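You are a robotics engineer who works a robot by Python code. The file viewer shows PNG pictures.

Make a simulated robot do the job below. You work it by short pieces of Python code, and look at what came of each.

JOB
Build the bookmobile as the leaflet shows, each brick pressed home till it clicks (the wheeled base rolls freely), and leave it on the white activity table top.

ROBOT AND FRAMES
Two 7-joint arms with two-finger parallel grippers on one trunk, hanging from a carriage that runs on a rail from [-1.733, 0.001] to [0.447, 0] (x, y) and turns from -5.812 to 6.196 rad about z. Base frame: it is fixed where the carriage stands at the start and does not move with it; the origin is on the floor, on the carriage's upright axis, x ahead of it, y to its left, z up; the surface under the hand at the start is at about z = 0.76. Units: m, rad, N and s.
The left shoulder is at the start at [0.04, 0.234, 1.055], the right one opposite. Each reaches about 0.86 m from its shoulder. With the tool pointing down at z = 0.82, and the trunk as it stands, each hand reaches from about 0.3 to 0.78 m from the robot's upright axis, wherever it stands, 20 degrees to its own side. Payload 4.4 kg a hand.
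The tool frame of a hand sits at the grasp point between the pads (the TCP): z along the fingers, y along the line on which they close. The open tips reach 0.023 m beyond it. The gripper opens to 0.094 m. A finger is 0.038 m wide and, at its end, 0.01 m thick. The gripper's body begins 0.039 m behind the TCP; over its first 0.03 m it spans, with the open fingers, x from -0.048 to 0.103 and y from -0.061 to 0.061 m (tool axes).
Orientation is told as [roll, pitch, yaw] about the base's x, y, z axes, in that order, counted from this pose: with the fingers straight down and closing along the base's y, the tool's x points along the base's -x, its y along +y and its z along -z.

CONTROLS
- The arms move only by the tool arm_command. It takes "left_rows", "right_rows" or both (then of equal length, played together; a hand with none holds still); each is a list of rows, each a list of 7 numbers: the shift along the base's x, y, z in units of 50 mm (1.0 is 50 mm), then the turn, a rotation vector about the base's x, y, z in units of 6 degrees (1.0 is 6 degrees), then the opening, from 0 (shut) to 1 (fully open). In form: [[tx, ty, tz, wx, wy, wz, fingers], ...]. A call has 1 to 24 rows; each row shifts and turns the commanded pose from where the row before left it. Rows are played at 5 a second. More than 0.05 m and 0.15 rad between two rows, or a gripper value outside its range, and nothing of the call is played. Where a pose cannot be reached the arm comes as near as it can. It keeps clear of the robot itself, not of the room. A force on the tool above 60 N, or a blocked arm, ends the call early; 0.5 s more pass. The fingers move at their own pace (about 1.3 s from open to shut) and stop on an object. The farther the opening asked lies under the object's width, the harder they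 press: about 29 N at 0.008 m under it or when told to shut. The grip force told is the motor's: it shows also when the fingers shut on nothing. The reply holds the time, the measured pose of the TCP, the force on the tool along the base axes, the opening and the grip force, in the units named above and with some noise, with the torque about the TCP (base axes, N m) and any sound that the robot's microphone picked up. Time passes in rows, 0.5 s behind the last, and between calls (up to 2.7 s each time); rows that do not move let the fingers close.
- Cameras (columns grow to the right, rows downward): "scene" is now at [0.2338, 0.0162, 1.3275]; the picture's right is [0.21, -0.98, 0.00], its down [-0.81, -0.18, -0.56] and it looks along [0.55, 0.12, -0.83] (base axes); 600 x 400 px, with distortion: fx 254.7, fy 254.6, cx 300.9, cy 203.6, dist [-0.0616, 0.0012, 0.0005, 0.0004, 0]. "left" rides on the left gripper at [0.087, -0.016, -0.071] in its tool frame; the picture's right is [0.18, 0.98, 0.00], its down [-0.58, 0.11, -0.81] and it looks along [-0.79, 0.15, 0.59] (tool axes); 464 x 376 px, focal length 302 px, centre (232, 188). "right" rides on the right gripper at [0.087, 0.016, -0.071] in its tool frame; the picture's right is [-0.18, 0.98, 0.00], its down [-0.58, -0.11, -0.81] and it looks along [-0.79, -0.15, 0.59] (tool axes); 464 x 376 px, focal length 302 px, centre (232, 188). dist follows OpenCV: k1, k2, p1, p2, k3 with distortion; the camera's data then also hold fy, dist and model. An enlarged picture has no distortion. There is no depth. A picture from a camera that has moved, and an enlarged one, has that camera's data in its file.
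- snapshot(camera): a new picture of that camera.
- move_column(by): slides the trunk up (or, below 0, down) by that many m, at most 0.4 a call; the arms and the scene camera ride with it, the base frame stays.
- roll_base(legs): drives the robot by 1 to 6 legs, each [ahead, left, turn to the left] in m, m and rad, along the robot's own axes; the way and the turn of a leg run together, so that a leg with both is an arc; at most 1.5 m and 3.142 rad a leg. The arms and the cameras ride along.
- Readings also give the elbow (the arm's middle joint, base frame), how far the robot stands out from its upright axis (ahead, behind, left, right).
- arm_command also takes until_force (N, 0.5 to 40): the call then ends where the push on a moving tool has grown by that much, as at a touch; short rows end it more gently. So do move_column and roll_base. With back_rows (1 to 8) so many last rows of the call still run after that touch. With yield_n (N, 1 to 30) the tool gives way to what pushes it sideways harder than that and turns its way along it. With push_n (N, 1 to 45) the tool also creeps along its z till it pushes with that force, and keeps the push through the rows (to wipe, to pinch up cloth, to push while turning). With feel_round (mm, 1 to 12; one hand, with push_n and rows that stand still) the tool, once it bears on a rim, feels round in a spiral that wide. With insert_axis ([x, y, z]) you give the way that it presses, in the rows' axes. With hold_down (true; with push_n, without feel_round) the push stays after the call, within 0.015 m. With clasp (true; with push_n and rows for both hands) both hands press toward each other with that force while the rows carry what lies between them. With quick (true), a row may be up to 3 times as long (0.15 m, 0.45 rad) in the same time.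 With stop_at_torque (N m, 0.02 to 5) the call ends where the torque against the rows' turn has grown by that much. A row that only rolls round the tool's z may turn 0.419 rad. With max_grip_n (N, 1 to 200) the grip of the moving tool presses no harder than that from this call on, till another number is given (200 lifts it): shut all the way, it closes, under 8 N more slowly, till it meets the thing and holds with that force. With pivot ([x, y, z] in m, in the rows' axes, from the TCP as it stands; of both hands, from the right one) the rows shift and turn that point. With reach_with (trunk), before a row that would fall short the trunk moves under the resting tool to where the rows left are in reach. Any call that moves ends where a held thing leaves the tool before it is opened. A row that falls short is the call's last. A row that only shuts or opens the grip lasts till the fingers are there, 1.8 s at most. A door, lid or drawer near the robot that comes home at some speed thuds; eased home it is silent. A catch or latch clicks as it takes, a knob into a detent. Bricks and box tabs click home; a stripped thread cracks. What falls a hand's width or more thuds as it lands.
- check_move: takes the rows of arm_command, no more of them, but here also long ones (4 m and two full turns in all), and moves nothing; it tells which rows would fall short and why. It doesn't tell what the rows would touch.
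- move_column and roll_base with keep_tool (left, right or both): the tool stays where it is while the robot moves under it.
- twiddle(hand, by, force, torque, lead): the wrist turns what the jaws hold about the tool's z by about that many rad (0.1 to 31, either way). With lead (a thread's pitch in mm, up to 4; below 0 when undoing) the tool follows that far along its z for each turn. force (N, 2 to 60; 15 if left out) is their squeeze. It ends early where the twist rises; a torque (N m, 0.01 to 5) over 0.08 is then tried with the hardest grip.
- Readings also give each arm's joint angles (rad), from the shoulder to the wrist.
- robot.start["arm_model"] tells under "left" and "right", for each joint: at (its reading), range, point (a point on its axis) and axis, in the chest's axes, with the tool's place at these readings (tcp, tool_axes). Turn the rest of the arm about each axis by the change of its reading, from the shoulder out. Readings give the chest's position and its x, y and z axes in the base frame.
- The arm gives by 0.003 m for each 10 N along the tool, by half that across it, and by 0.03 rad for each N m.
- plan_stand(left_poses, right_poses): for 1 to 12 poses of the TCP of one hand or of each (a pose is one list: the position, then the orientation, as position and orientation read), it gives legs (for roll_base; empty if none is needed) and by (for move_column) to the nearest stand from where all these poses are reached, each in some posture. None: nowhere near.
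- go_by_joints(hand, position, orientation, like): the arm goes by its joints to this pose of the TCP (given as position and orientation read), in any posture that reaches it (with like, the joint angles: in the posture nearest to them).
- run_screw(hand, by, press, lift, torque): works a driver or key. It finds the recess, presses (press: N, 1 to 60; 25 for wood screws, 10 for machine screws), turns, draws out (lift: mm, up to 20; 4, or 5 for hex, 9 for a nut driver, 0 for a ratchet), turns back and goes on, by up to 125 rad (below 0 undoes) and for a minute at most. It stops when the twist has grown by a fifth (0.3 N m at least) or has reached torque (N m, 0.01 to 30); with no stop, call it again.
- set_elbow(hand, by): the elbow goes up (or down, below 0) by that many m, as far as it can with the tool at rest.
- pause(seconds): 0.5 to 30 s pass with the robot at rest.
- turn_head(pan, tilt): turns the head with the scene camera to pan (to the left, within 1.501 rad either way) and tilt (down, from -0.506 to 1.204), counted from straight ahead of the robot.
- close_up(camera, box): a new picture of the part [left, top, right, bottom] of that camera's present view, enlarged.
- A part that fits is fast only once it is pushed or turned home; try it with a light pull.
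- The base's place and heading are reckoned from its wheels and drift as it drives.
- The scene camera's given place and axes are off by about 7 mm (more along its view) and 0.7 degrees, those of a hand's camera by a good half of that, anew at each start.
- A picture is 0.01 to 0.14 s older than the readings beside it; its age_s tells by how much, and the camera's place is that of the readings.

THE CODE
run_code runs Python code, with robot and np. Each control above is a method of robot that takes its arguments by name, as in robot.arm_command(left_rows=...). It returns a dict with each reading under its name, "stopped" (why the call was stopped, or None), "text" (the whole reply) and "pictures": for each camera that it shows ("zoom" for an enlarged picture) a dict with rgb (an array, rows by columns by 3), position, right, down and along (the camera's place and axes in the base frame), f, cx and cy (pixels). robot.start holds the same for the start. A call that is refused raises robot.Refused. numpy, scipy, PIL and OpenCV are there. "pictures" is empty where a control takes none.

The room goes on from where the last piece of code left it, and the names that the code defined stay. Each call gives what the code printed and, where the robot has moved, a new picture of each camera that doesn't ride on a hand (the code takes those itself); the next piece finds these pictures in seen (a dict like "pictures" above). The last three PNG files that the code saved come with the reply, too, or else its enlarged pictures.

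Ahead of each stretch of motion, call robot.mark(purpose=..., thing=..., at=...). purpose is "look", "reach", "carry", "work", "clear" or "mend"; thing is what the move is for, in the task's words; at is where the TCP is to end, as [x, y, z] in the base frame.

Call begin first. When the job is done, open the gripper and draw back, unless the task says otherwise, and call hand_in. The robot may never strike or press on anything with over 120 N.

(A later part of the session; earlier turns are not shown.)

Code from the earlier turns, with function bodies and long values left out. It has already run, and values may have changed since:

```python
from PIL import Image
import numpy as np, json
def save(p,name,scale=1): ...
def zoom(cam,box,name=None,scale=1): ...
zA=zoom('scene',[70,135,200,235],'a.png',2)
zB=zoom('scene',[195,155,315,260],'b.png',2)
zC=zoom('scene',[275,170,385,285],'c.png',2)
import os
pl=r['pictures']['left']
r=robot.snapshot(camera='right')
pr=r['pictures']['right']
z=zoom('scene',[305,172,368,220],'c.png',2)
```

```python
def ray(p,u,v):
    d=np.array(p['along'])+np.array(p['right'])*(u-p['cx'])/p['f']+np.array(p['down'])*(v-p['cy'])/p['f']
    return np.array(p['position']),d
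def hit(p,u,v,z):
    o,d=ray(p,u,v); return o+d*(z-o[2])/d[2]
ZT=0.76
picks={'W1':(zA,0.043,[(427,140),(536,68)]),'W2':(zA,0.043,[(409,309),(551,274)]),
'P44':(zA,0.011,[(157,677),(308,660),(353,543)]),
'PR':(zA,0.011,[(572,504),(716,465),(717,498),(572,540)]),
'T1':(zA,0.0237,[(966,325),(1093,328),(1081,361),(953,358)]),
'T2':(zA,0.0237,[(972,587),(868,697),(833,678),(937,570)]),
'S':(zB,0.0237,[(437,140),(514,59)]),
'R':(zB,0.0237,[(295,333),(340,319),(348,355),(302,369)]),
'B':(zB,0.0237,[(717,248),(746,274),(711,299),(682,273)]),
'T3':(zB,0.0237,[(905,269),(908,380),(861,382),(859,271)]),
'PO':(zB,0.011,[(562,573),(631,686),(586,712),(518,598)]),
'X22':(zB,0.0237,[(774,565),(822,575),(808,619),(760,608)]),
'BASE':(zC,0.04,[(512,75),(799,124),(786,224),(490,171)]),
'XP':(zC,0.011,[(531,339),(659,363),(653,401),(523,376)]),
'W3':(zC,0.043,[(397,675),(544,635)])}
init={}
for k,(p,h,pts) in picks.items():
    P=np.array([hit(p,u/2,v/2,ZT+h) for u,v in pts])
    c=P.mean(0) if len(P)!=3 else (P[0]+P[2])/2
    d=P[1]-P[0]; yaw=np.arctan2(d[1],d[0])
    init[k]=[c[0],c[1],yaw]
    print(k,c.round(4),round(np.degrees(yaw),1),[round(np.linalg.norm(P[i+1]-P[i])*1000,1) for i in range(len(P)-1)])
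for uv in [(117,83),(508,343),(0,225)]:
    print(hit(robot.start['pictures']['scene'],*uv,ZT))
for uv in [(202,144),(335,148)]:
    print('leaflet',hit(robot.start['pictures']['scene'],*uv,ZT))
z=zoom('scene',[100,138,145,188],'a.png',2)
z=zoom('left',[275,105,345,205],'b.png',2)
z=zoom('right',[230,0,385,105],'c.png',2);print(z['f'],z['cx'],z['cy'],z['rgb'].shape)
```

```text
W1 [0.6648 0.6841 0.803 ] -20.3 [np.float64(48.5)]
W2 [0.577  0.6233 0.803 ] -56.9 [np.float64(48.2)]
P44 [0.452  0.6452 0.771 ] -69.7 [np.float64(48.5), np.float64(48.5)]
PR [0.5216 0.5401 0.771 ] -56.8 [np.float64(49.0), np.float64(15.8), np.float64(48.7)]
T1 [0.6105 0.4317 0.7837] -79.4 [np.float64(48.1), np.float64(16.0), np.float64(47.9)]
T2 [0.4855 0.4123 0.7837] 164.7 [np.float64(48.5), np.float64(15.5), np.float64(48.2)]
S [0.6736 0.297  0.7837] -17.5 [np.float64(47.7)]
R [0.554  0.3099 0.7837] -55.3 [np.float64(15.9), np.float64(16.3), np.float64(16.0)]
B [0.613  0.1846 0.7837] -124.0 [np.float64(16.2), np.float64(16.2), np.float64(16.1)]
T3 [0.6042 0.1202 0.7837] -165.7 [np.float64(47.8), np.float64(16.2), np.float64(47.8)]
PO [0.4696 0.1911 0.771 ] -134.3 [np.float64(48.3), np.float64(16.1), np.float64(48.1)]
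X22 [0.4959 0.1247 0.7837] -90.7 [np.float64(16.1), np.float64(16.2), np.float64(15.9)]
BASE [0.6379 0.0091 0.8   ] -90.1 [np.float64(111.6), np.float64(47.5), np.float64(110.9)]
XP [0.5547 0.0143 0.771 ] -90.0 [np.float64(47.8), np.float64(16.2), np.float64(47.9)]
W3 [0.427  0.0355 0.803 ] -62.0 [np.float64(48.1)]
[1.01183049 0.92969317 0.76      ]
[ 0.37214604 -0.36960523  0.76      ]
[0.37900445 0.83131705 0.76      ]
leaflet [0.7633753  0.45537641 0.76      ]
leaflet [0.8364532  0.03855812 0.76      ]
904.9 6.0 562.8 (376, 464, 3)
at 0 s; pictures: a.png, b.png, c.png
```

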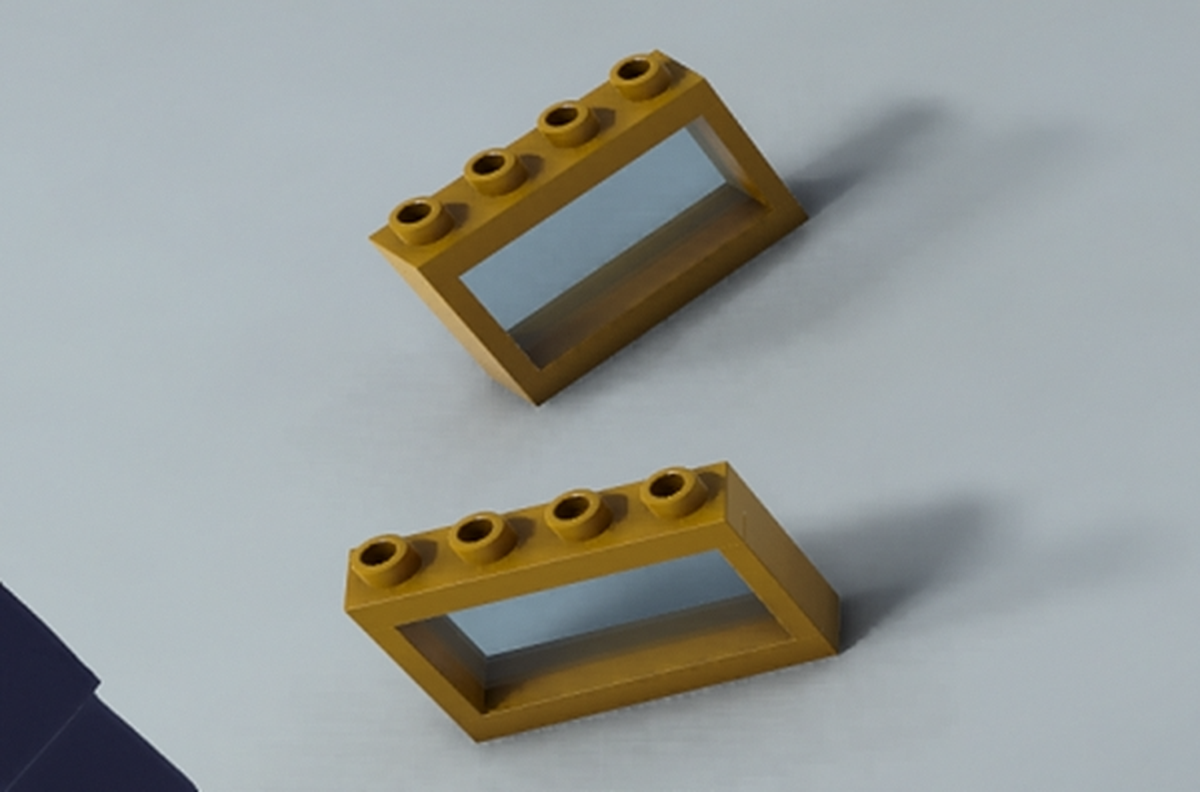

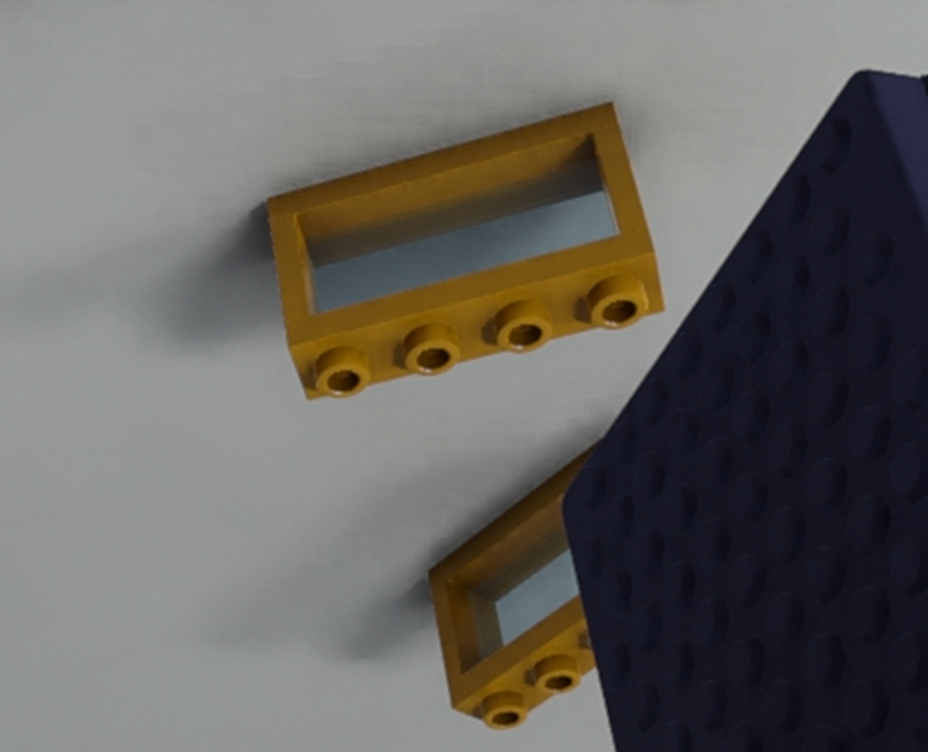

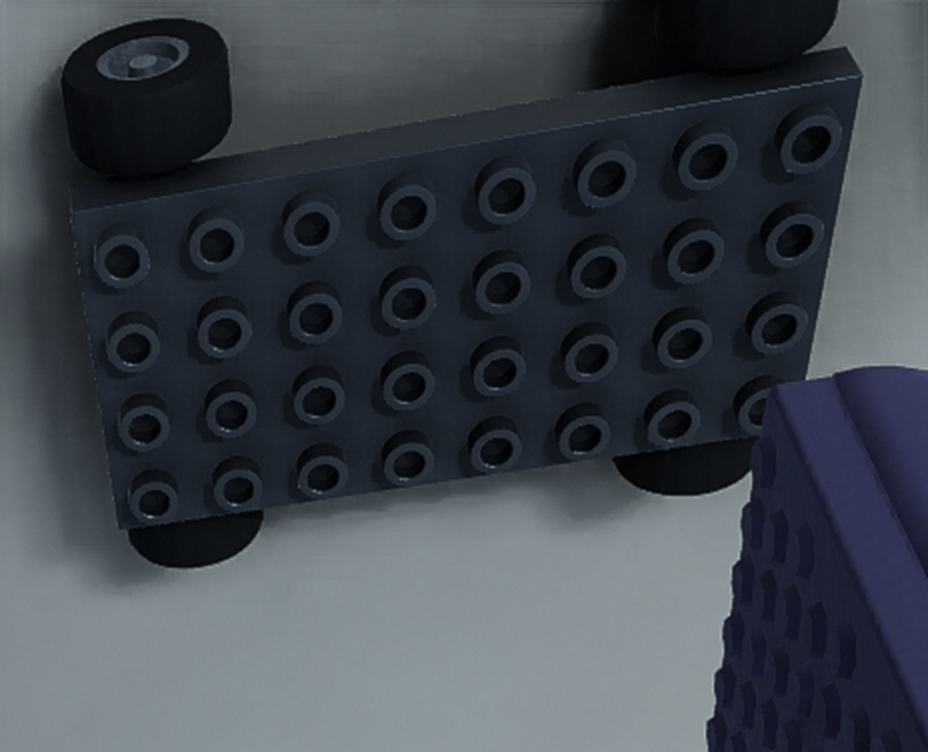

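```python
import cv2
from scipy.spatial.transform import Rotation as Ro
from scipy.ndimage import map_coordinates, gaussian_filter
from scipy.optimize import least_squares
np.set_printoptions(suppress=True,linewidth=160)
PIT=0.016
DIM=dict(hs=0.0045,R=0.0047,r=0.0029,gap=0.0001)
MOD={'BASE':dict(nx=8,ny=4,h=0.0096,kind='base')}
for k in ['T1','T2','T3']: MOD[k]=dict(nx=4,ny=2,h=0.0192,kind='box')
for k in ['R','B','X22']: MOD[k]=dict(nx=2,ny=2,h=0.0192,kind='box')
for k in ['PR','PO','XP']: MOD[k]=dict(nx=4,ny=2,h=0.0064,kind='box')
for k in ['W1','W2','W3']: MOD[k]=dict(nx=4,ny=1,h=0.0384,kind='win')
MOD['P44']=dict(nx=4,ny=4,h=0.0064,kind='box')
MOD['S']=dict(nx=4,ny=2,h=0.0192,kind='slope',lip=0.004)  # studs on -y row, slope to +y
def TT(R=np.eye(3),t=(0,0,0)):
    T=np.eye(4);T[:3,:3]=R;T[:3,3]=t;return T
def Tv(v): return TT(Ro.from_rotvec(v[3:6]).as_matrix(),v[:3])
def vT(T): return np.r_[T[:3,3],Ro.from_matrix(T[:3,:3]).as_rotvec()]
def Tp(x,y,z,yaw): return TT(Ro.from_euler('z',yaw).as_matrix(),(x,y,z))
inv=np.linalg.inv
def ap(T,P): return np.asarray(P)@T[:3,:3].T+T[:3,3]
def camT(p):
    R=np.c_[p['right'],p['down'],p['along']];U,_,V=np.linalg.svd(R);return TT(U@V,p['position'])
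def geom(m):
    a=m['nx']*PIT/2-DIM['gap'];b=m['ny']*PIT/2-DIM['gap']
    z0,z1=(-m['h'],0) if m['kind']=='base' else (0,m['h'])
    prof=[(-b,z0),(b,z0),(b,z1),(-b,z1)] if m['kind']!='slope' else [(-b,z0),(b,z0),(b,m['lip']),(m.get('yb',0),z1),(-b,z1)]
    n=len(prof);planes=[];edges=[]
    for i in range(n):
        p,q=np.array(prof[i]),np.array(prof[(i+1)%n]);d=(q-p)/np.linalg.norm(q-p)
        nn=np.array([0,d[1],-d[0]]);planes.append(np.r_[nn,nn[1:]@p])
    planes+= [np.array([1,0,0,a]),np.array([-1,0,0,a])]
    for i in range(n):
        p,q=prof[i],prof[(i+1)%n]
        edges.append(((-a,*p),(a,*p),i,(i-1)%n,m['nx']*8))
        k=max(3,int(np.hypot(q[0]-p[0],q[1]-p[1])/0.002+0.3)) if 'fixk' not in DIM else 10
        edges.append(((a,*p),(a,*q),i,n,k));edges.append(((-a,*p),(-a,*q),i,n+1,k))
    st=[((i-(m['nx']-1)/2)*PIT,(j-(m['ny']-1)/2)*PIT) for i in range(m['nx']) for j in range(m['ny'] if m['kind']!='slope' else 1)]
    return dict(planes=np.array(planes),edges=edges,studs=np.array(st),z1=z1)
def samples(m,c):
    g=geom(m);P=[];D=[];K=[]
    fr=g['planes'][:,:3]@c-g['planes'][:,3]>0
    for p,q,i,j,k in g['edges']:
        if fr[i] or fr[j]:
            p,q=np.array(p),np.array(q);s=(np.arange(k)+0.7)/(k+0.4)
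            P.append(p+s[:,None]*(q-p));D.append(np.tile((q-p)/np.linalg.norm(q-p),(k,1)));K+=[0]*k
    th=np.arange(12)*2*np.pi/12+0.1
    for sx,sy in g['studs']:
        for rr,kk in ((DIM['r'],1),(DIM['R'],2)):
            P.append(np.c_[sx+rr*np.cos(th),sy+rr*np.sin(th),np.full(12,g['z1']+DIM['hs'])]);D.append(np.c_[-np.sin(th),np.cos(th),0*th]);K+=[kk]*12
    return np.vstack(P),np.vstack(D),np.array(K)
def occ_planes(planes,P,c,eps=0.0003):
    d=c-P;L=np.linalg.norm(d,axis=1);d=d/L[:,None]
    num=planes[:,3][None]-P@planes[:,:3].T;den=d@planes[:,:3].T;den=np.where(abs(den)<1e-9,1e-9,den)
    t=num/den
    t0=np.maximum(np.where(den<0,t,-1e9).max(1),0);t1=np.minimum(np.where(den>0,t,1e9).min(1),L)
    return t1-t0>eps
def occ_obj(m,P,c,grow=0.0):
    g=geom(m);pl=g['planes'].copy();pl[:,3]+=grow
    o=occ_planes(pl,P,c,0.0003+2.5*grow)
    d=c-P;d=d/np.linalg.norm(d,axis=1)[:,None];dz=np.where(abs(d[:,2])<1e-6,1e-6,d[:,2])
    ta=np.maximum((g['z1']-P[:,2])/dz,0);tb=(g['z1']+DIM['hs']-P[:,2])/dz
    ok=tb>ta+2e-4
    dd=(d[:,:2]**2).sum(1)+1e-12
    rel=g['studs'][None]-P[:,None,:2]
    t=np.clip((rel*d[:,None,:2]).sum(2)/dd[:,None],ta[:,None],np.maximum(tb,ta)[:,None])
    dist=np.linalg.norm(rel-t[...,None]*d[:,None,:2],axis=2).min(1)
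    return o|(ok&(dist<DIM['R']+0.0006))
def boxpl(lo,hi): return np.array([[1,0,0,hi[0]],[-1,0,0,-lo[0]],[0,1,0,hi[1]],[0,-1,0,-lo[1]],[0,0,1,hi[2]],[0,0,-1,-lo[2]]],float)
def proj(p,Pc): return np.c_[p['f']*Pc[:,0]/Pc[:,2]+p['cx']-0.5,p['f']*Pc[:,1]/Pc[:,2]+p['cy']-0.5]
def prep(p):
    if 'sm' not in p:
        im=np.asarray(p['rgb']).astype(np.float32)
        p['sm']=cv2.GaussianBlur(im,(0,0),0.9)
    return p['sm']
def vis_samples(m,T,occl):
    c=inv(T)[:3,3];P,D,K=samples(m,c)
    v=~occ_obj(m,P,c);Pc=ap(T,P)
    for om,oT in occl:   # oT in camera frame
        Ti=inv(oT);Q=ap(Ti,Pc)
        v&=~(occ_obj(om,Q,Ti[:3,3],0.0003) if isinstance(om,dict) else occ_planes(om,Q,Ti[:3,3]))
    return P[v],D[v],K[v]
def match(p,T,P,D,K,rng_mm,thr=1.2):
    sm=prep(p);H,W=sm.shape[:2]
    Pc=ap(T,P);uv=proj(p,Pc);t=proj(p,ap(T,P+1e-4*D))-uv;t/=np.linalg.norm(t,axis=1)[:,None]+1e-12
    n=np.c_[-t[:,1],t[:,0]]
    L=max(2.0,rng_mm*1e-3*p['f']/np.median(Pc[:,2]))
    ok=(uv[:,0]>L+2)&(uv[:,0]<W-L-3)&(uv[:,1]>L+2)&(uv[:,1]<H-L-3)&(Pc[:,2]>0.02)
    if ok.sum()==0: return None
    P,K,uv,n,t=P[ok],K[ok],uv[ok],n[ok],t[ok]
    s=np.arange(-np.ceil(L*2)-2,np.ceil(L*2)+3)*0.5
    pr=0
    for o in (-1,0,1):
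        X=(uv[:,0,None]+o*t[:,0,None]+n[:,0,None]*s).astype(np.float32);Y=(uv[:,1,None]+o*t[:,1,None]+n[:,1,None]*s).astype(np.float32)
        pr=pr+cv2.remap(sm,X,Y,cv2.INTER_CUBIC)/3
    g=pr[:,2:]-pr[:,:-2];s=s[1:-1]
    mag=np.linalg.norm(g,axis=2)/np.sqrt(3)
    mag=np.where((K==1)[:,None]&(g.sum(2)<0),0,mag)   # hole is darker than rim (n points outward)
    pk=(mag[:,1:-1]>=mag[:,:-2])&(mag[:,1:-1]>mag[:,2:])
    sc=np.where(pk,np.sqrt(mag[:,1:-1])*np.exp(-0.5*(s[1:-1]/(0.8*L))**2),0)
    i=sc.argmax(1)+1;ar=np.arange(len(P));a,b,c=mag[ar,i-1],mag[ar,i],mag[ar,i+1]
    off=s[i]+0.5*np.clip(0.5*(a-c)/(a-2*b+c-1e-9),-.5,.5)
    good=(sc.max(1)>0)&(b>thr)
    w=np.clip(b/4,0,1)*np.where(K==2,0.7,1)
    return dict(p=p,P=P[good],q=(uv+n*off[:,None])[good],n=n[good],w=w[good],K=K[good],tot=len(P))
def resid(ms,T): return np.concatenate([((proj(m['p'],ap(T,m['P']))-m['q'])*m['n']).sum(1)*m['w'] for m in ms])
def coarse(p,m,T,occl=(),rng_mm=6):
    # best 2D shift of the projected edges
    sm=prep(p);P,D,K=vis_samples(m,T,occl);Pc=ap(T,P);uv=proj(p,Pc);t=proj(p,ap(T,P+1e-4*D))-uv;t/=np.linalg.norm(t,axis=1)[:,None];n=np.c_[-t[:,1],t[:,0]]
    z=np.median(Pc[:,2]);k=p['f']/z*1e-3
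    s2=cv2.GaussianBlur(np.log(sm.sum(2)+30),(0,0),max(0.8,0.3*k));gy,gx=np.gradient(s2);H,W=s2.shape
    st=max(1,int(0.3*k));L=int(rng_mm*k);best=(-1,0,0)
    ui=np.round(uv).astype(int)
    for dy in range(-L,L+1,st):
        dx=np.arange(-L,L+1,st);X=ui[:,0][None]+dx[:,None];Y=ui[:,1][None]+dy+0*dx[:,None]
        ins=(X>=0)&(X<W)&(Y>=0)&(Y<H);X=X.clip(0,W-1);Y=Y.clip(0,H-1)
        d=gx[Y,X]*n[:,0]+gy[Y,X]*n[:,1];d=np.where(K==1,d*1.5,abs(d));sc=(np.tanh(d*k*3)*ins).sum(1)
        j=sc.argmax()
        if sc[j]>best[0]: best=(sc[j],dx[j],dy)
    T=T.copy();T[0,3]+=best[1]*z/p['f'];T[1,3]+=best[2]*z/p['f'];return T
def fit(pics,m,T0,occl=(),rngs=(1.5,1.0,0.7,0.5,0.4),co=6,prior=(0.004,0.03)):
    T=coarse(pics[0],m,T0,occl,co) if co else T0.copy()
    Ts=T.copy();pw=np.r_[[1/prior[0]]*3,[1/prior[1]]*3]
    for rg in rngs:
        P,D,K=vis_samples(m,T,occl)
        if len(P)<20: return None
        ms=[x for x in (match(p,T,P,D,K,rg) for p in pics) if x is not None and len(x['P'])]
        if sum(len(x['P']) for x in ms)<20: return None
        for it in range(4):
            r=resid(ms,T);sg=max(0.15,1.48*np.median(abs(r)))
            J=np.stack([(resid(ms,T@Tv(np.eye(6)[i]*1e-6))-r)/1e-6 for i in range(6)],1)
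            w=1/(1+(r/(2*sg))**2);Hh=(J*w[:,None]).T@J/sg**2;e=vT(inv(Ts)@T)
            dv=-np.linalg.solve(Hh+np.diag(pw**2)*9,(J*w[:,None]).T@r/sg**2+9*pw**2*e);T=T@Tv(dv)
    return dict(T=T,H=Hh,sg=sg,n=len(r),tot=sum(x['tot'] for x in ms),ms=ms)
def overlay(p,items,name=None,scale=2):
    im=cv2.resize(np.asarray(p['rgb']).astype(np.uint8),None,fx=scale,fy=scale,interpolation=cv2.INTER_CUBIC)
    im=(255*(im/255.)**0.75).astype(np.uint8)
    for m,T,occl in items:
        P,D,K=vis_samples(m,T,occl)
        if len(P)==0: continue
        uv=(proj(p,ap(T,P))+0.5)*scale-0.5
        for (u,v) in uv:
            if abs(u)<5000 and abs(v)<5000: cv2.circle(im,(int(u*8),int(v*8)),9,(255,255,0),-1,cv2.LINE_AA,3)
    if name: Image.fromarray(im).save(name)
    return im
FULL={'scene':robot.start['pictures']['scene'],'left':pl,'right':pr}
def fullproj(cam,Pc):
    p=FULL[cam]
    if cam=='scene':
        Km=np.array([[p['f'],0,p['cx']],[0,p['fy'],p['cy']],[0,0,1]])
        return cv2.projectPoints(np.ascontiguousarray(Pc),np.zeros(3),np.zeros(3),Km,np.array(p['dist']))[0][:,0]
    return proj(p,Pc)+0.5
def shoot(cam,m,T,mar=0.008):
    P,_,_=samples(m,inv(T)[:3,3]);Pc=ap(T,P)
    if Pc[:,2].min()<0.02: return None
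    uv=fullproj(cam,Pc);H,W=FULL[cam]['rgb'].shape[:2]
    g=mar*FULL[cam]['f']/np.median(Pc[:,2]);lo=np.maximum(uv.min(0)-g,0);hi=np.minimum(uv.max(0)+g,[W,H])
    if (hi-lo).min()<12: return None
    c=(lo+hi)/2;hw=np.maximum((hi-lo)/2,np.array([W,H])/12.);c=np.clip(c,hw,np.array([W,H])-hw)
    return zoom(cam,[float(x) for x in np.r_[c-hw,c+hw].round()])
def sheet(ims,name,cols=3,w=500):
    ims=[cv2.resize(i,(w,int(w*0.75)),interpolation=cv2.INTER_AREA) for i in ims]
    while len(ims)%cols: ims.append(0*ims[0])
    Image.fromarray(np.vstack([np.hstack(ims[i:i+cols]) for i in range(0,len(ims),cols)])).save(name)
OBJ={}
for k,(x,y,yaw) in init.items():
    OBJ[k]=Tp(x,y,ZT+(0.034 if k=='BASE' else 0),yaw)
OBJ['S']=OBJ['S']@TT(t=(0,0.008,0))
C=camT(FULL['scene']);F0={};ims=[]
for k in OBJ:
    T0=inv(C)@OBJ[k];p=shoot('scene',MOD[k],T0);f=fit([p],MOD[k],T0,co=3);F0[k]=(p,f)
    Tw=C@f['T'];print(k,Tw[:3,3].round(4),Ro.from_matrix(Tw[:3,:3]).as_euler('ZYX',degrees=True).round(1),round(f['sg'],2),f['n'],f['tot'],p['f'])
    if k in ('BASE','S','T1','W2','PO','P44'):
        im=overlay(p,[(MOD[k],f['T'],())],scale=3);h,w=im.shape[:2]
        ims.append(im if k=='BASE' else im[h//4:3*h//4,w//2-h//3:w//2+h//3])
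sheet(ims,'a.png')
for i in range(3): print(robot.snapshot(camera='right')['pictures']['right']['position'])
```

```text
W1 [0.6653 0.6864 0.7599] [-20.1   0.4   0.2] 0.21 244 251 1344.6
W2 [0.5772 0.6247 0.7601] [-57.4   0.5   0.5] 0.19 248 252 1357.8
P44 [0.4518 0.6442 0.7617] [-69.9   0.5   0.1] 0.3 523 556 1306.4
PR [0.5221 0.5414 0.7595] [-56.1   0.6   0.3] 0.26 326 329 1395.2
T1 [0.6126 0.4342 0.7576] [-79.4   0.7   0.5] 0.28 337 346 1455.2
T2 [0.4861 0.4137 0.7589] [164.4  -0.1  -0.3] 0.3 350 350 1440.1
S [0.6783 0.3066 0.7575] [-17.    0.1   0.3] 0.33 248 286 1477.3
R [0.5566 0.3125 0.7562] [-57.3   0.3   0.6] 0.18 209 213 1477.3
B [0.6173 0.1866 0.7542] [-123.5    0.4   -0.2] 0.23 212 215 1490.4
T3 [0.6074 0.1211 0.7557] [-164.5    0.6   -0.1] 0.23 315 316 1497.0
PO [0.4722 0.1932 0.7544] [-133.8    1.3    1.1] 0.3 344 345 1481.6
X22 [0.4983 0.1259 0.7558] [-91.6   0.3   0.5] 0.19 217 219 1490.4
BASE [0.6415 0.0092 0.7909] [-90.1   0.3  -0.1] 0.26 980 1008 1490.4
XP [0.5565 0.0141 0.7577] [-90.1   0.    1.2] 0.35 320 326 1492.6
W3 [0.4279 0.036  0.7575] [-62.3   0.4   0. ] 0.19 273 273 1477.3
[ 0.4535 -0.0384  1.0953]
[ 0.4535 -0.0384  1.0953]
[ 0.4535 -0.0384  1.0953]
at 0 s; pictures: a.png
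```

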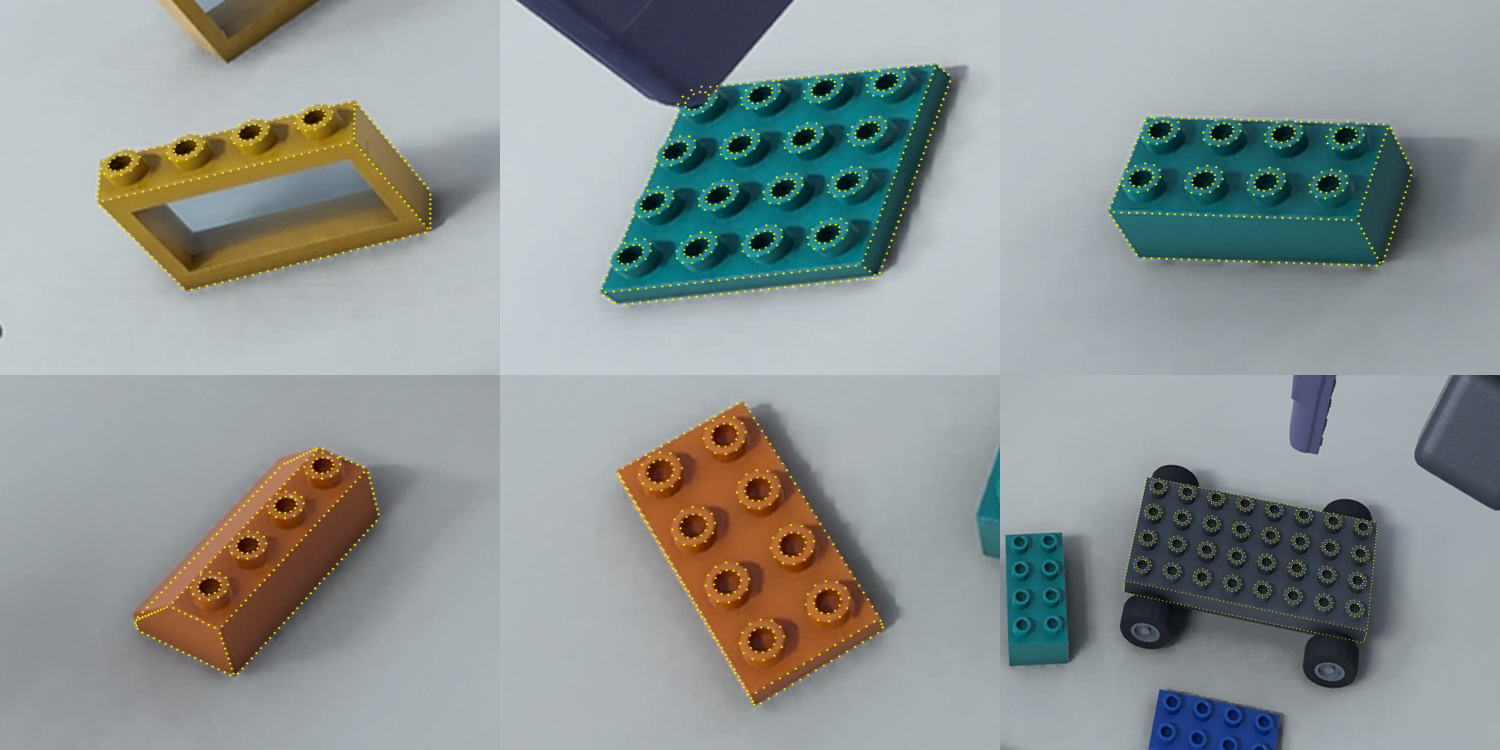

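```python
R0=np.diag([-1.,1,-1])
def toolT_from(pos,rpy): return TT(Ro.from_euler('xyz',rpy).as_matrix()@R0,pos)
MNT={}
for h in ('left','right'):
    am=robot.start['arm_model'][h]
    Tt=TT(np.array(am['tool_axes']).T,np.array(am['tcp'])+np.array(robot.start['chest position']))
    print(h,(inv(Tt)@camT(FULL[h])).round(4))
    Tt=toolT_from(robot.start[h+'_position'],robot.start[h+'_orientation'])
    M=inv(Tt)@camT(FULL[h]);print(M.round(4))
    M[:3,3]=[0.087,-0.016 if h=='left' else 0.016,-0.071];MNT[h]=M
def hand_occl(Ttool_cam,opening):
    o=opening/2
    return [(boxpl((-0.021,o-0.001,-0.045),(0.021,o+0.017,0.025)),Ttool_cam),(boxpl((-0.021,-o-0.017,-0.045),(0.021,-o+0.001,0.025)),Ttool_cam),
            (boxpl((-0.026,-0.066,-0.15),(0.026,0.066,-0.036)),Ttool_cam)]
for k in OBJ: 
    Tw=C@F0[k][1]['T'];OBJ[k]=Tp(*Tw[:3,3],np.arctan2(Tw[1,0],Tw[0,0]))
FH={};ims=[]
for h,ks in (('left',['T1','T2','PR','P44','W2']),('right',['BASE'])):
    Ch=camT(FULL[h]);oc=hand_occl(inv(MNT[h]),0.094)
    for k in ks:
        T0=inv(Ch)@OBJ[k];p=shoot(h,MOD[k],T0,0.014);f=fit([p],MOD[k],T0,oc,co=12,prior=(0.01,0.03))
        p=shoot(h,MOD[k],f['T'],0.004);f=fit([p],MOD[k],f['T'],oc,co=0)
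        FH[h,k]=(p,f);Tw=Ch@f['T'];print(h,k,Tw[:3,3].round(4),Ro.from_matrix(Tw[:3,:3]).as_euler('ZYX',degrees=True).round(1),round(f['sg'],2),f['n'],f['tot'],p['f'])
        ims.append(overlay(p,[(MOD[k],f['T'],oc)]))
sheet(ims,'a.png')
def dimfit(k,f):
    m=MOD[k];g=geom(m);ms=f['ms'][0];P,K=ms['P'],ms['K']
    sc=g['studs'][np.linalg.norm(P[:,None,:2]-g['studs'][None],axis=2).argmin(1)];rad=P[:,:2]-sc;rad/=np.linalg.norm(rad,axis=1)[:,None]
    a=m['nx']*PIT/2-DIM['gap'];b=m['ny']*PIT/2-DIM['gap']
    def fn(v):
        Q=P.copy();Q[K==1,:2]+=rad[K==1]*v[6];Q[K==2,:2]+=rad[K==2]*v[7];Q[K>0,2]+=v[8]
        e=K==0;Q[e,0]*=1-v[9]/a;Q[e,1]*=1-v[9]/b;Q[e,2]-=(g['z1']-P[e,2])/m['h']*v[10]
        return resid([dict(ms,P=Q)],f['T']@Tv(v[:6]))
    s=least_squares(fn,np.zeros(11),loss='cauchy',f_scale=0.4,x_scale=1e-3)
    print(k,'r,R,hs,gap,h',((s.x[6:]+[DIM['r'],DIM['R'],DIM['hs'],DIM['gap'],m['h']])*1000).round(2))
for (h,k),(p,f) in FH.items(): dimfit(k,f)
for k in ['BASE','T3','PO','W3','R']: dimfit(k,F0[k][1])
zs=zoom('scene',[222,156,252,185],'b.png',2)
```

```text
left [[ 0.1846 -0.582  -0.792   0.0856]
 [ 0.9828  0.1094  0.1487 -0.0161]
 [ 0.0001 -0.8058  0.5922 -0.0713]
 [ 0.      0.      0.      1.    ]]
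[[ 0.1852 -0.5816 -0.7921  0.0864]
 [ 0.9827  0.1097  0.1491 -0.0169]
 [ 0.0002 -0.8061  0.5918 -0.0712]
 [ 0.      0.      0.      1.    ]]
right [[-0.1844 -0.581  -0.7928  0.0856]
 [ 0.9829 -0.1092 -0.1486  0.0165]
 [-0.0003 -0.8066  0.5912 -0.0714]
 [ 0.      0.      0.      1.    ]]
[[-0.1849 -0.5797 -0.7936  0.0861]
 [ 0.9828 -0.109  -0.1493  0.0172]
 [ 0.     -0.8075  0.5899 -0.0712]
 [ 0.      0.      0.      1.    ]]
left T1 [0.6119 0.4273 0.7544] [-79.8  -0.1  -0. ] 0.41 342 346 1804.2
left T2 [0.4871 0.4075 0.754 ] [164.5   0.5   0.3] 0.31 316 318 1386.1
left PR [0.5234 0.5358 0.754 ] [-56.9  -0.7  -0.1] 0.63 327 334 1821.6
left P44 [0.453  0.64   0.7553] [-70.    0.2  -0.1] 0.43 570 574 1515.5
left W2 [0.5781 0.6188 0.7547] [-57.7   0.1   0.2] 0.4 206 206 1804.2
right BASE [0.641  0.0062 0.7896] [-90.5   0.2   0.4] 0.29 962 982 1001.9
T1 r,R,hs,gap,h [ 2.84  4.63  4.37  0.23 18.68]
T2 r,R,hs,gap,h [ 2.89  4.62  4.39  0.27 18.8 ]
PR r,R,hs,gap,h [2.89 4.62 4.28 0.29 5.97]
P44 r,R,hs,gap,h [2.89 4.65 4.31 0.3  5.94]
W2 r,R,hs,gap,h [ 2.81  4.65  4.31  0.25 38.13]
BASE r,R,hs,gap,h [2.9  4.62 4.28 0.24 9.66]
BASE r,R,hs,gap,h [2.85 4.55 4.28 0.25 9.84]
T3 r,R,hs,gap,h [ 2.85  4.59  4.    0.33 18.88]
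PO r,R,hs,gap,h [2.89 4.61 4.27 0.35 6.26]
W3 r,R,hs,gap,h [ 2.91  4.65  4.16  0.22 38.34]
R r,R,hs,gap,h [ 2.83  4.62  4.36  0.28 18.83]
at 0 s; pictures: a.png, b.png
```

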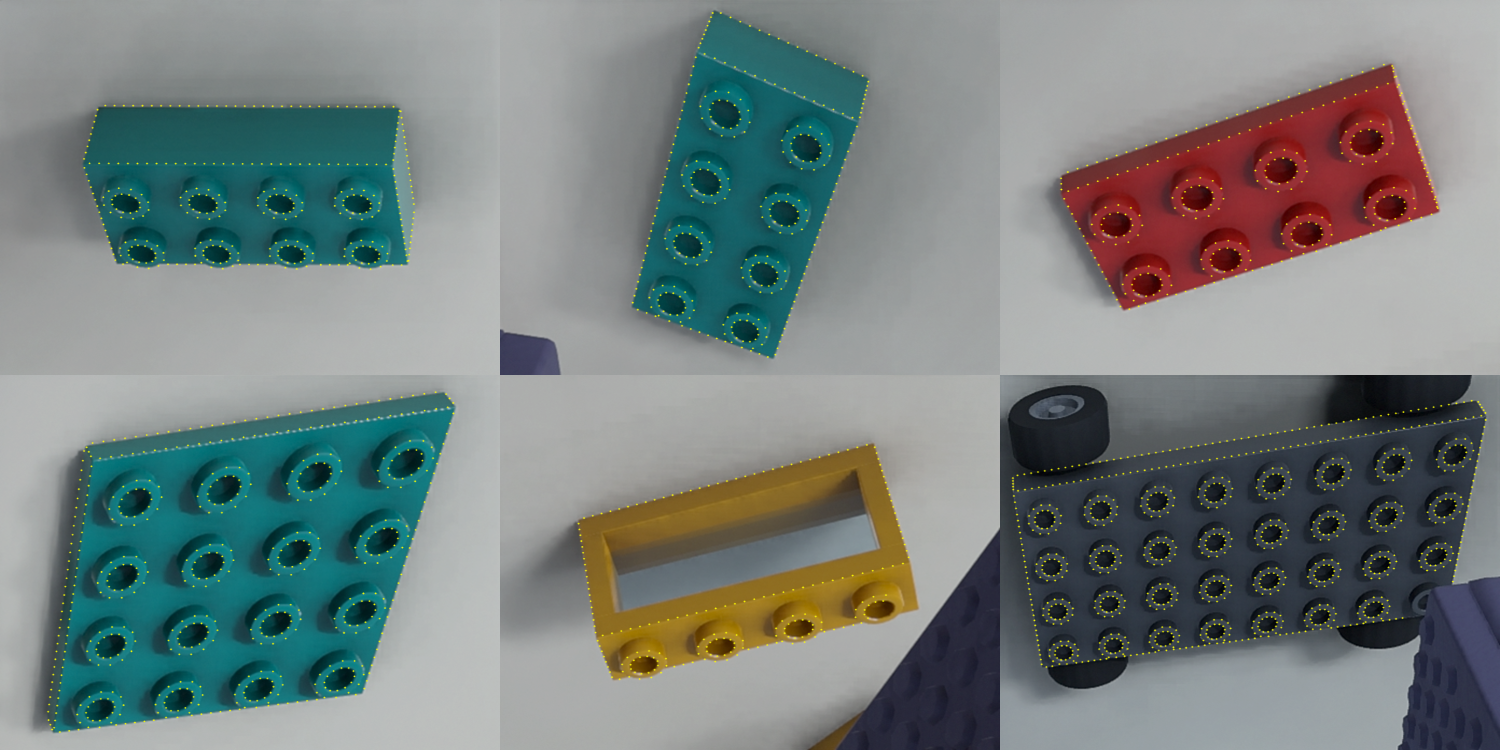

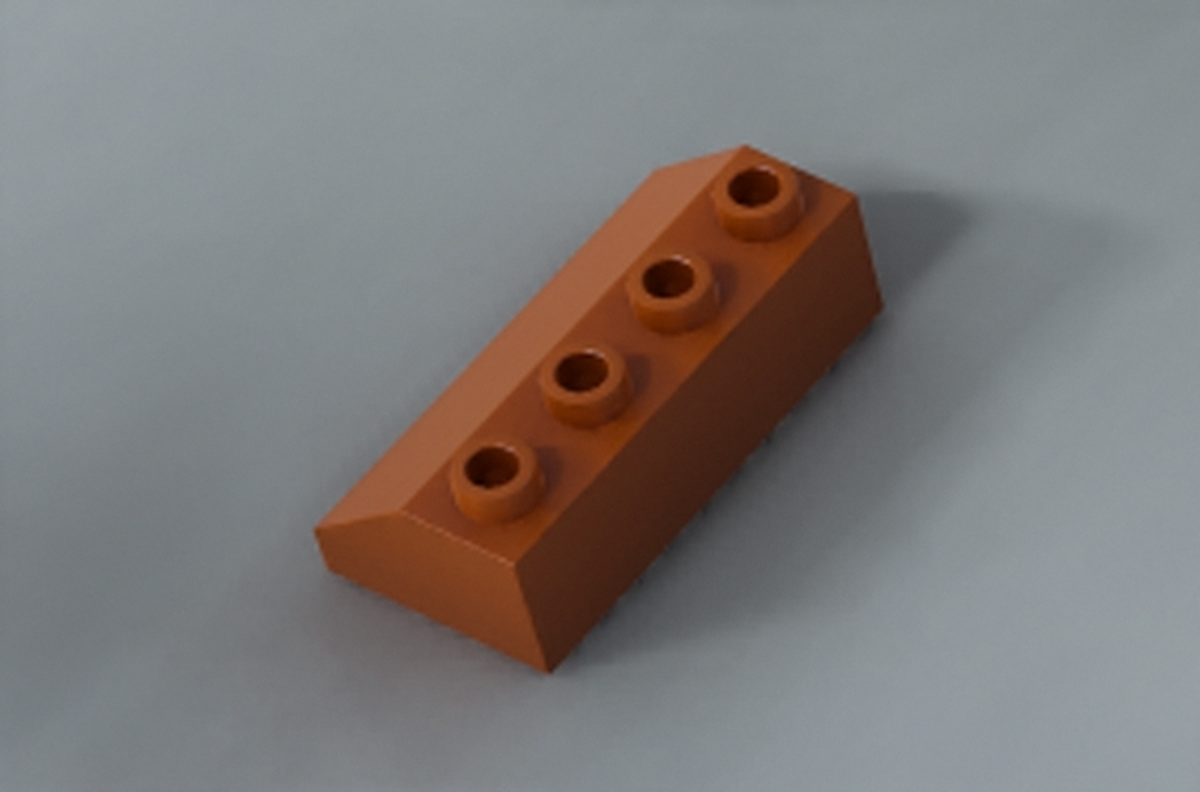

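```python
DIM.update(r=0.00287,R=0.00463,hs=0.0043,gap=0.00026);MOD['S']['lip']=0.007
_src_geom=geom
def geom(m):
    a=m['nx']*PIT/2-DIM['gap'];b=m['ny']*PIT/2-DIM['gap']
    z0,z1=(-m['h'],0) if m['kind']=='base' else (0.00035,m['h'])
    prof=[(-b,z0),(b,z0),(b,z1),(-b,z1)] if m['kind']!='slope' else [(-b,z0),(b,z0),(b,m['lip']),(0,z1),(-b,z1)]
    n=len(prof);planes=[];edges=[]
    for i in range(n):
        p,q=np.array(prof[i]),np.array(prof[(i+1)%n]);d=(q-p)/np.linalg.norm(q-p)
        nn=np.array([0,d[1],-d[0]]);planes.append(np.r_[nn,nn[1:]@p])
    planes+= [np.array([1,0,0,a]),np.array([-1,0,0,a])]
    for i in range(n):
        p,q=prof[i],prof[(i+1)%n]
        edges.append(((-a,*p),(a,*p),i,(i-1)%n,m['nx']*8))
        k=max(3,int(np.hypot(q[0]-p[0],q[1]-p[1])/0.002+0.3))
        edges.append(((a,*p),(a,*q),i,n,k));edges.append(((-a,*p),(-a,*q),i,n+1,k))
    st=[((i-(m['nx']-1)/2)*PIT,(j-(m['ny']-1)/2)*PIT) for i in range(m['nx']) for j in range(m['ny'] if m['kind']!='slope' else 1)]
    return dict(planes=np.array(planes),edges=edges,studs=np.array(st),z1=z1)
def pad_view(h,side,opening=0.094,M=None,name=None):
    M=MNT[h] if M is None else M
    Ti=inv(M);y=side*opening/2
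    cor=ap(Ti,[[x,y,z] for x in (-.025,.025) for z in (-.02,.03)]);uv=fullproj(h,cor)
    lo=np.maximum(uv.min(0),0);hi=np.minimum(uv.max(0),[464,376]);p=zoom(h,[float(x) for x in np.r_[lo,hi].round()])
    xs=np.arange(-25,25,0.1)*1e-3;zs=np.arange(-20,30,0.1)*1e-3;X,Z=np.meshgrid(xs,zs)
    q=proj(p,ap(Ti,np.c_[X.ravel(),np.full(X.size,y),Z.ravel()])).astype(np.float32)
    im=cv2.remap(np.asarray(p['rgb']).astype(np.uint8),q[:,0].reshape(X.shape),q[:,1].reshape(X.shape),cv2.INTER_CUBIC)
    im=(255*(im/255.)**0.6).astype(np.uint8)
    for x in (-19,-10,0,10,19): im[::4,int((x+25)*10)]=(255,255,0)
    for z in (0,10,23): im[int((z+20)*10),::4]=(255,255,0)
    return im
Image.fromarray(np.vstack([np.hstack([pad_view(h,s) for s in (-1,1)]) for h in ('left','right')])).save('a.png')
z=zoom('scene',[335,125,440,190],'b.png',2)
```

```text
at 0 s; pictures: a.png, b.png
```

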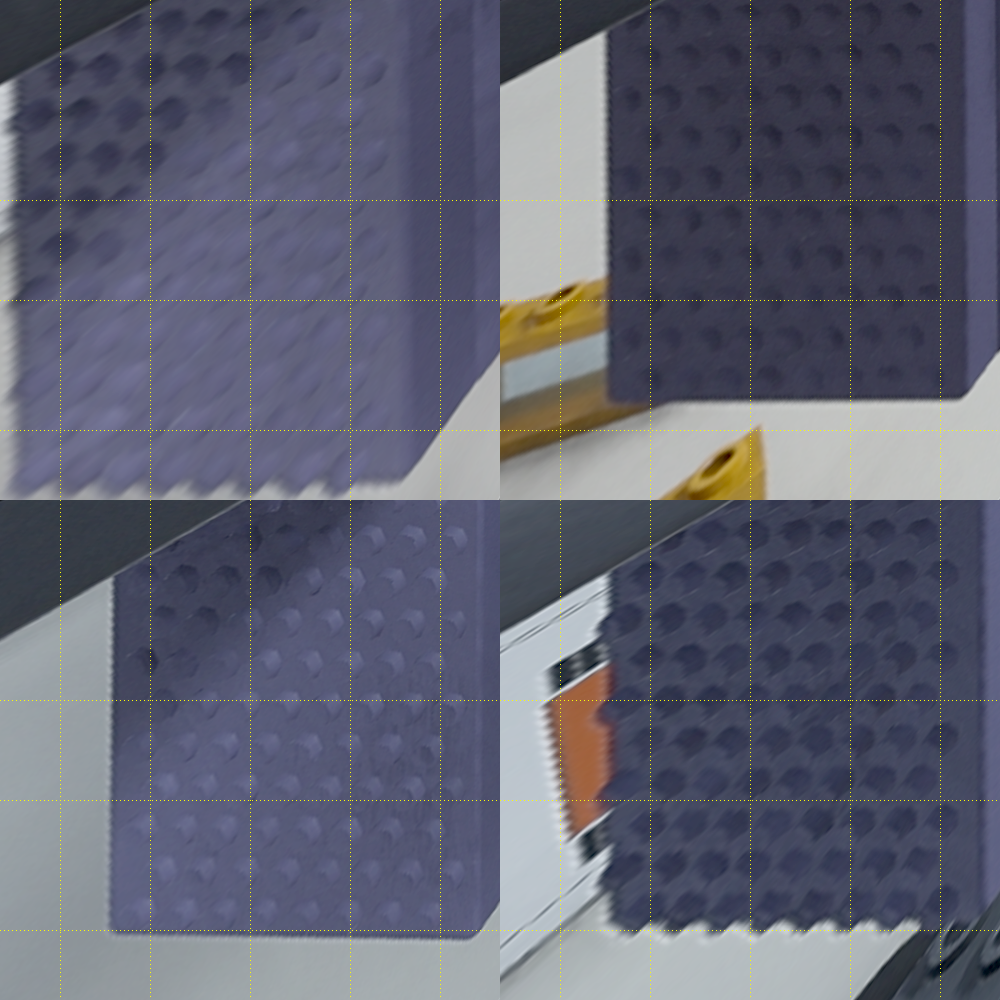

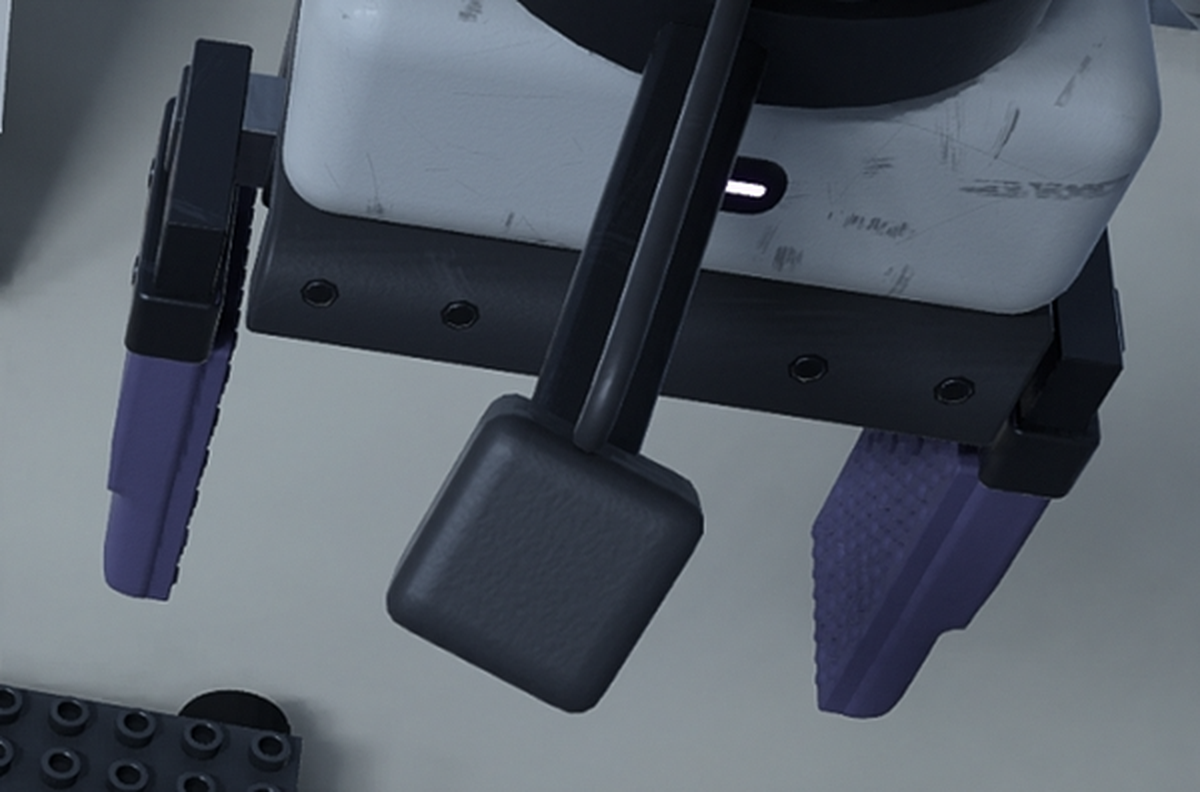

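```python
d=np.radians
poses=[[0.666,0.68,0.80,0,0,d(-110)],[0.666,0.68,0.88,0,0,d(-110)],[0.578,0.619,0.8,0,0,d(32)],[0.453,0.64,0.78,0,0,d(-70)],[0.487,0.408,0.785,0,0,d(74.5)],
[0.428,0.033,0.8,0,0,d(28)],[0.472,0.19,0.78,0,0,d(-44)],[0.641,-0.042,0.84,0,0,d(-90)],[0.665,-0.026,0.92,0,0,0],[0.677,0.30,0.785,0,0,d(-107)],[0.641,-0.026,0.93,0,0,d(-90)]]
r=robot.plan_stand(left_poses=poses);print(r)
r=robot.plan_stand(left_poses=poses[2:]);print(r)
# own kinematics
def fk(h,q):
    am=robot.start['arm_model'][h];T=np.eye(4);pts=[]
    for i in range(7):
        a=np.array(am['axis'][i]);a/=np.linalg.norm(a);p=np.array(am['point'][i]);pts.append(ap(T,p))
        R=Ro.from_rotvec(a*(q[i]-am['at'][i])).as_matrix();T=T@TT(R,p-R@p)
    return T@TT(np.array(am['tool_axes']).T,am['tcp']),np.array(pts)
def ik(h,T,chest,q0=None):
    am=robot.start['arm_model'][h];rg=np.array(am['range']);q0=np.clip(am['at'] if q0 is None else q0,rg[:,0]+1e-3,rg[:,1]-1e-3)
    Tc=inv(chest)@T
    def fn(q):
        F,_=fk(h,q);return np.r_[(F[:3,3]-Tc[:3,3])*1000,Ro.from_matrix(F[:3,:3].T@Tc[:3,:3]).as_rotvec()*200,(q-q0)*0.3]
    s=least_squares(fn,q0,bounds=(rg[:,0],rg[:,1]));return s.x,np.linalg.norm(s.fun[:6])
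for dx in (0.12,0.15):
    ch=TT(t=(dx,0,1.055))
    for p in poses:
        q,e=ik('left',toolT_from(p[:3],p[3:]),ch);print(dx,p[:3],q.round(2),round(e,1),ap(ch,fk('left',q)[1][3]).round(2))
```

```text
{'stopped': None, 'text': 'legs: [[0.3755, -0.0002, 0.0]]\nby: 0.2', 'legs': [[0.3755, -0.0002, 0.0]], 'by': 0.2, 'pictures': {}}
{'stopped': None, 'text': 'legs: [[0.0755, 0.0, 0.0], [0.0, 0.0, -0.262]]\nby: 0.0', 'legs': [[0.0755, 0.0, 0.0], [0.0, 0.0, -0.262]], 'by': 0.0, 'pictures': {}}
0.12 [0.666, 0.68, 0.8] [ 1.14  0.99 -0.94  0.68  1.22 -1.56 -2.3 ] 0.0 [0.37 0.53 0.98]
0.12 [0.666, 0.68, 0.88] [ 1.27  1.03 -0.94  0.75  1.19 -1.71 -2.27] 0.0 [0.37 0.54 1.01]
0.12 [0.578, 0.619, 0.8] [ 0.66  1.3  -0.66  1.4   1.36 -1.55  0.56] 0.0 [0.25 0.59 0.98]
0.12 [0.453, 0.64, 0.78] [ 0.64  1.7  -1.09  1.69  1.63 -1.12 -1.22] 0.0 [0.16 0.61 1.08]
0.12 [0.487, 0.408, 0.785] [ 0.46  1.37 -0.69  2.17  1.3  -1.49  2.02] 0.0 [0.22 0.6  0.98]
0.12 [0.428, 0.033, 0.8] [ 0.9   0.35 -1.25  2.29  1.1  -2.01  2.22] 0.0 [0.45 0.33 0.84]
0.12 [0.472, 0.19, 0.78] [ 0.73  0.8  -0.99  2.34  1.1  -1.88  0.52] 0.0 [0.36 0.48 0.86]
0.12 [0.641, -0.042, 0.84] [ 1.2   0.12 -1.22  1.49  1.17 -1.83 -0.32] 0.0 [0.51 0.25 0.93]
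0.12 [0.665, -0.026, 0.92] [ 1.26  0.09 -1.03  1.44  1.16 -2.01  1.17] 0.0 [0.52 0.24 0.96]
0.12 [0.677, 0.3, 0.785] [ 1.01  0.79 -1.04  1.61  1.19 -1.69 -1.18] 0.0 [0.41 0.48 0.92]
0.12 [0.641, -0.026, 0.93] [ 1.33  0.14 -1.13  1.53  1.29 -1.96 -0.28] 0.0 [0.53 0.26 0.98]
0.15 [0.666, 0.68, 0.8] [ 1.02  1.1  -0.87  0.89  1.26 -1.57 -2.21] 0.0 [0.36 0.56 0.97]
0.15 [0.666, 0.68, 0.88] [ 1.16  1.13 -0.87  0.95  1.24 -1.73 -2.2 ] 0.0 [0.36 0.56 1.  ]
0.15 [0.578, 0.619, 0.8] [ 0.59  1.41 -0.7   1.51  1.44 -1.46  0.6 ] 0.0 [0.25 0.6  1.  ]
0.15 [0.453, 0.64, 0.78] [ 0.7   1.78 -1.21  1.76  1.65 -1.06 -1.23] 0.0 [0.17 0.61 1.1 ]
0.15 [0.487, 0.408, 0.785] [ 0.49  1.48 -0.8   2.25  1.31 -1.38  2.06] 0.0 [0.24 0.61 1.02]
0.15 [0.428, 0.033, 0.8] [ 0.9   0.34 -1.3   2.37  1.11 -2.01  2.33] 0.0 [0.48 0.33 0.84]
0.15 [0.472, 0.19, 0.78] [ 0.69  0.82 -0.99  2.43  1.09 -1.89  0.58] 0.0 [0.38 0.49 0.85]
0.15 [0.641, -0.042, 0.84] [ 1.18  0.14 -1.22  1.61  1.18 -1.86 -0.23] 0.0 [0.54 0.26 0.92]
0.15 [0.665, -0.026, 0.92] [ 1.26  0.12 -1.07  1.56  1.22 -2.01  1.28] 0.0 [0.55 0.25 0.95]
0.15 [0.677, 0.3, 0.785] [ 0.97  0.85 -1.02  1.73  1.2  -1.7  -1.12] 0.0 [0.42 0.5  0.92]
0.15 [0.641, -0.026, 0.93] [ 1.3   0.15 -1.12  1.65  1.31 -1.98 -0.19] 0.0 [0.55 0.26 0.97]
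at 0 s; pictures: scene
```

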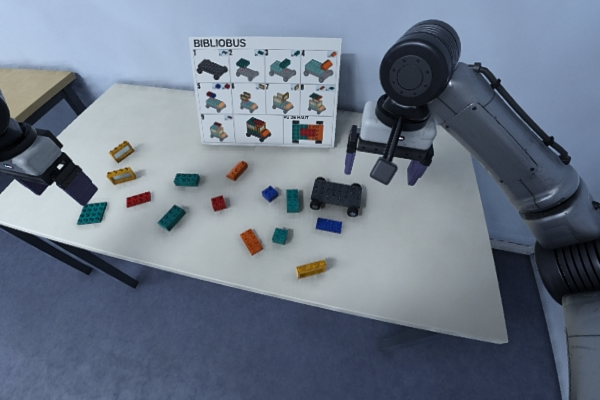

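```python
def chk(h,seq,dx,dz):
    cur=np.r_[robot.start[h+'_position'],0];rows=[]
    for p in seq:
        p=np.array([p[0]-dx,p[1],p[2]-dz,p[3]]);e=p-cur;rows.append([*(e[:3]/0.05),0,0,e[3]/6,1]);cur=p
    return robot.check_move(**{h+'_rows':[[float(x) for x in r] for r in rows]})['text']
seqs={'W1':[[0.64,0,0.93,0],[0.666,0.68,0.88,-110],[0.666,0.68,0.80,-110],[0.666,0.68,0.88,-110],[0.64,0.03,0.92,-90],[0.64,0.03,0.85,-90]],
'W3':[[0.665,-0.026,0.92,0],[0.428,0.033,0.88,28],[0.428,0.033,0.8,28],[0.428,0.033,0.88,28],[0.617,-0.026,0.92,0],[0.617,-0.026,0.85,0]],
'PO':[[0.64,-0.026,0.93,-90],[0.472,0.19,0.86,-44],[0.472,0.19,0.778,-44],[0.472,0.19,0.86,-44],[0.64,-0.042,0.84,-90]]}
for dx,dz in ((0.12,0),(0.15,0.06),(0.16,0.1),(0.2,0.1)):
    for k,s in seqs.items(): print(dx,dz,k,chk('left',s,dx,dz)[:400].replace('\n',' | '))
    print(dx,dz,'right',chk('right',seqs['W3']+seqs['PO'][1:3],dx,dz)[:400])
```

```text
0.12 0 W1 left hand would fall short: row 1, 2, 5, 6 (row 1: the arm would meet the other arm; short by 0.05 m and 0.0 rad; the last pose is in reach with the trunk moved by 0.05 m; with reach_with the robot looks for a place from which the rows are in reach)
0.12 0 W3 left hand would fall short: row 1, 2, 5, 6 (row 1: the arm would meet the other arm; short by 0.08 m and 0.0 rad; the last pose is in reach with the trunk moved by 0.05 m; with reach_with the robot looks for a place from which the rows are in reach)
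0.12 0 PO left hand would fall short: row 1, 2, 5 (row 1: the arm would meet the other arm; short by 0.076 m and 0.227 rad; the last pose is in reach with the trunk moved by 0.05 m; with reach_with the robot looks for a place from which the rows are in reach)
0.12 0 right every row is in reach
0.15 0.06 W1 left hand would fall short: row 1, 5 (row 1: the arm would meet the other arm; short by 0.033 m and 0.0 rad; another posture of the arm reaches the last pose; with reach_with the robot looks for a place from which the rows are in reach)
0.15 0.06 W3 left hand would fall short: row 1, 2 (row 1: the arm would meet the other arm; short by 0.075 m and 0.0 rad; another posture of the arm reaches the last pose; with reach_with the robot looks for a place from which the rows are in reach)
0.15 0.06 PO left hand would fall short: row 1 (row 1: the arm would meet the other arm; short by 0.053 m and 0.157 rad; another posture of the arm reaches the last pose; with reach_with the robot looks for a place from which the rows are in reach)
0.15 0.06 right every row is in reach
0.16 0.1 W1 every row is in reach
0.16 0.1 W3 left hand would fall short: row 1, 2 (row 1: the arm would meet the other arm; short by 0.065 m and 0.0 rad; another posture of the arm reaches the last pose; with reach_with the robot looks for a place from which the rows are in reach)
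0.16 0.1 PO every row is in reach
0.16 0.1 right every row is in reach
0.2 0.1 W1 every row is in reach
0.2 0.1 W3 every row is in reach
0.2 0.1 PO left hand would fall short: row 2, 4 (row 2: joint 4 at its end (1 is at the shoulder); short by 0.017 m and 0.052 rad; another posture of the arm reaches the last pose; with reach_with the robot looks for a place from which the rows are in reach)
0.2 0.1 right every row is in reach
at 0 s; pictures: scene
```

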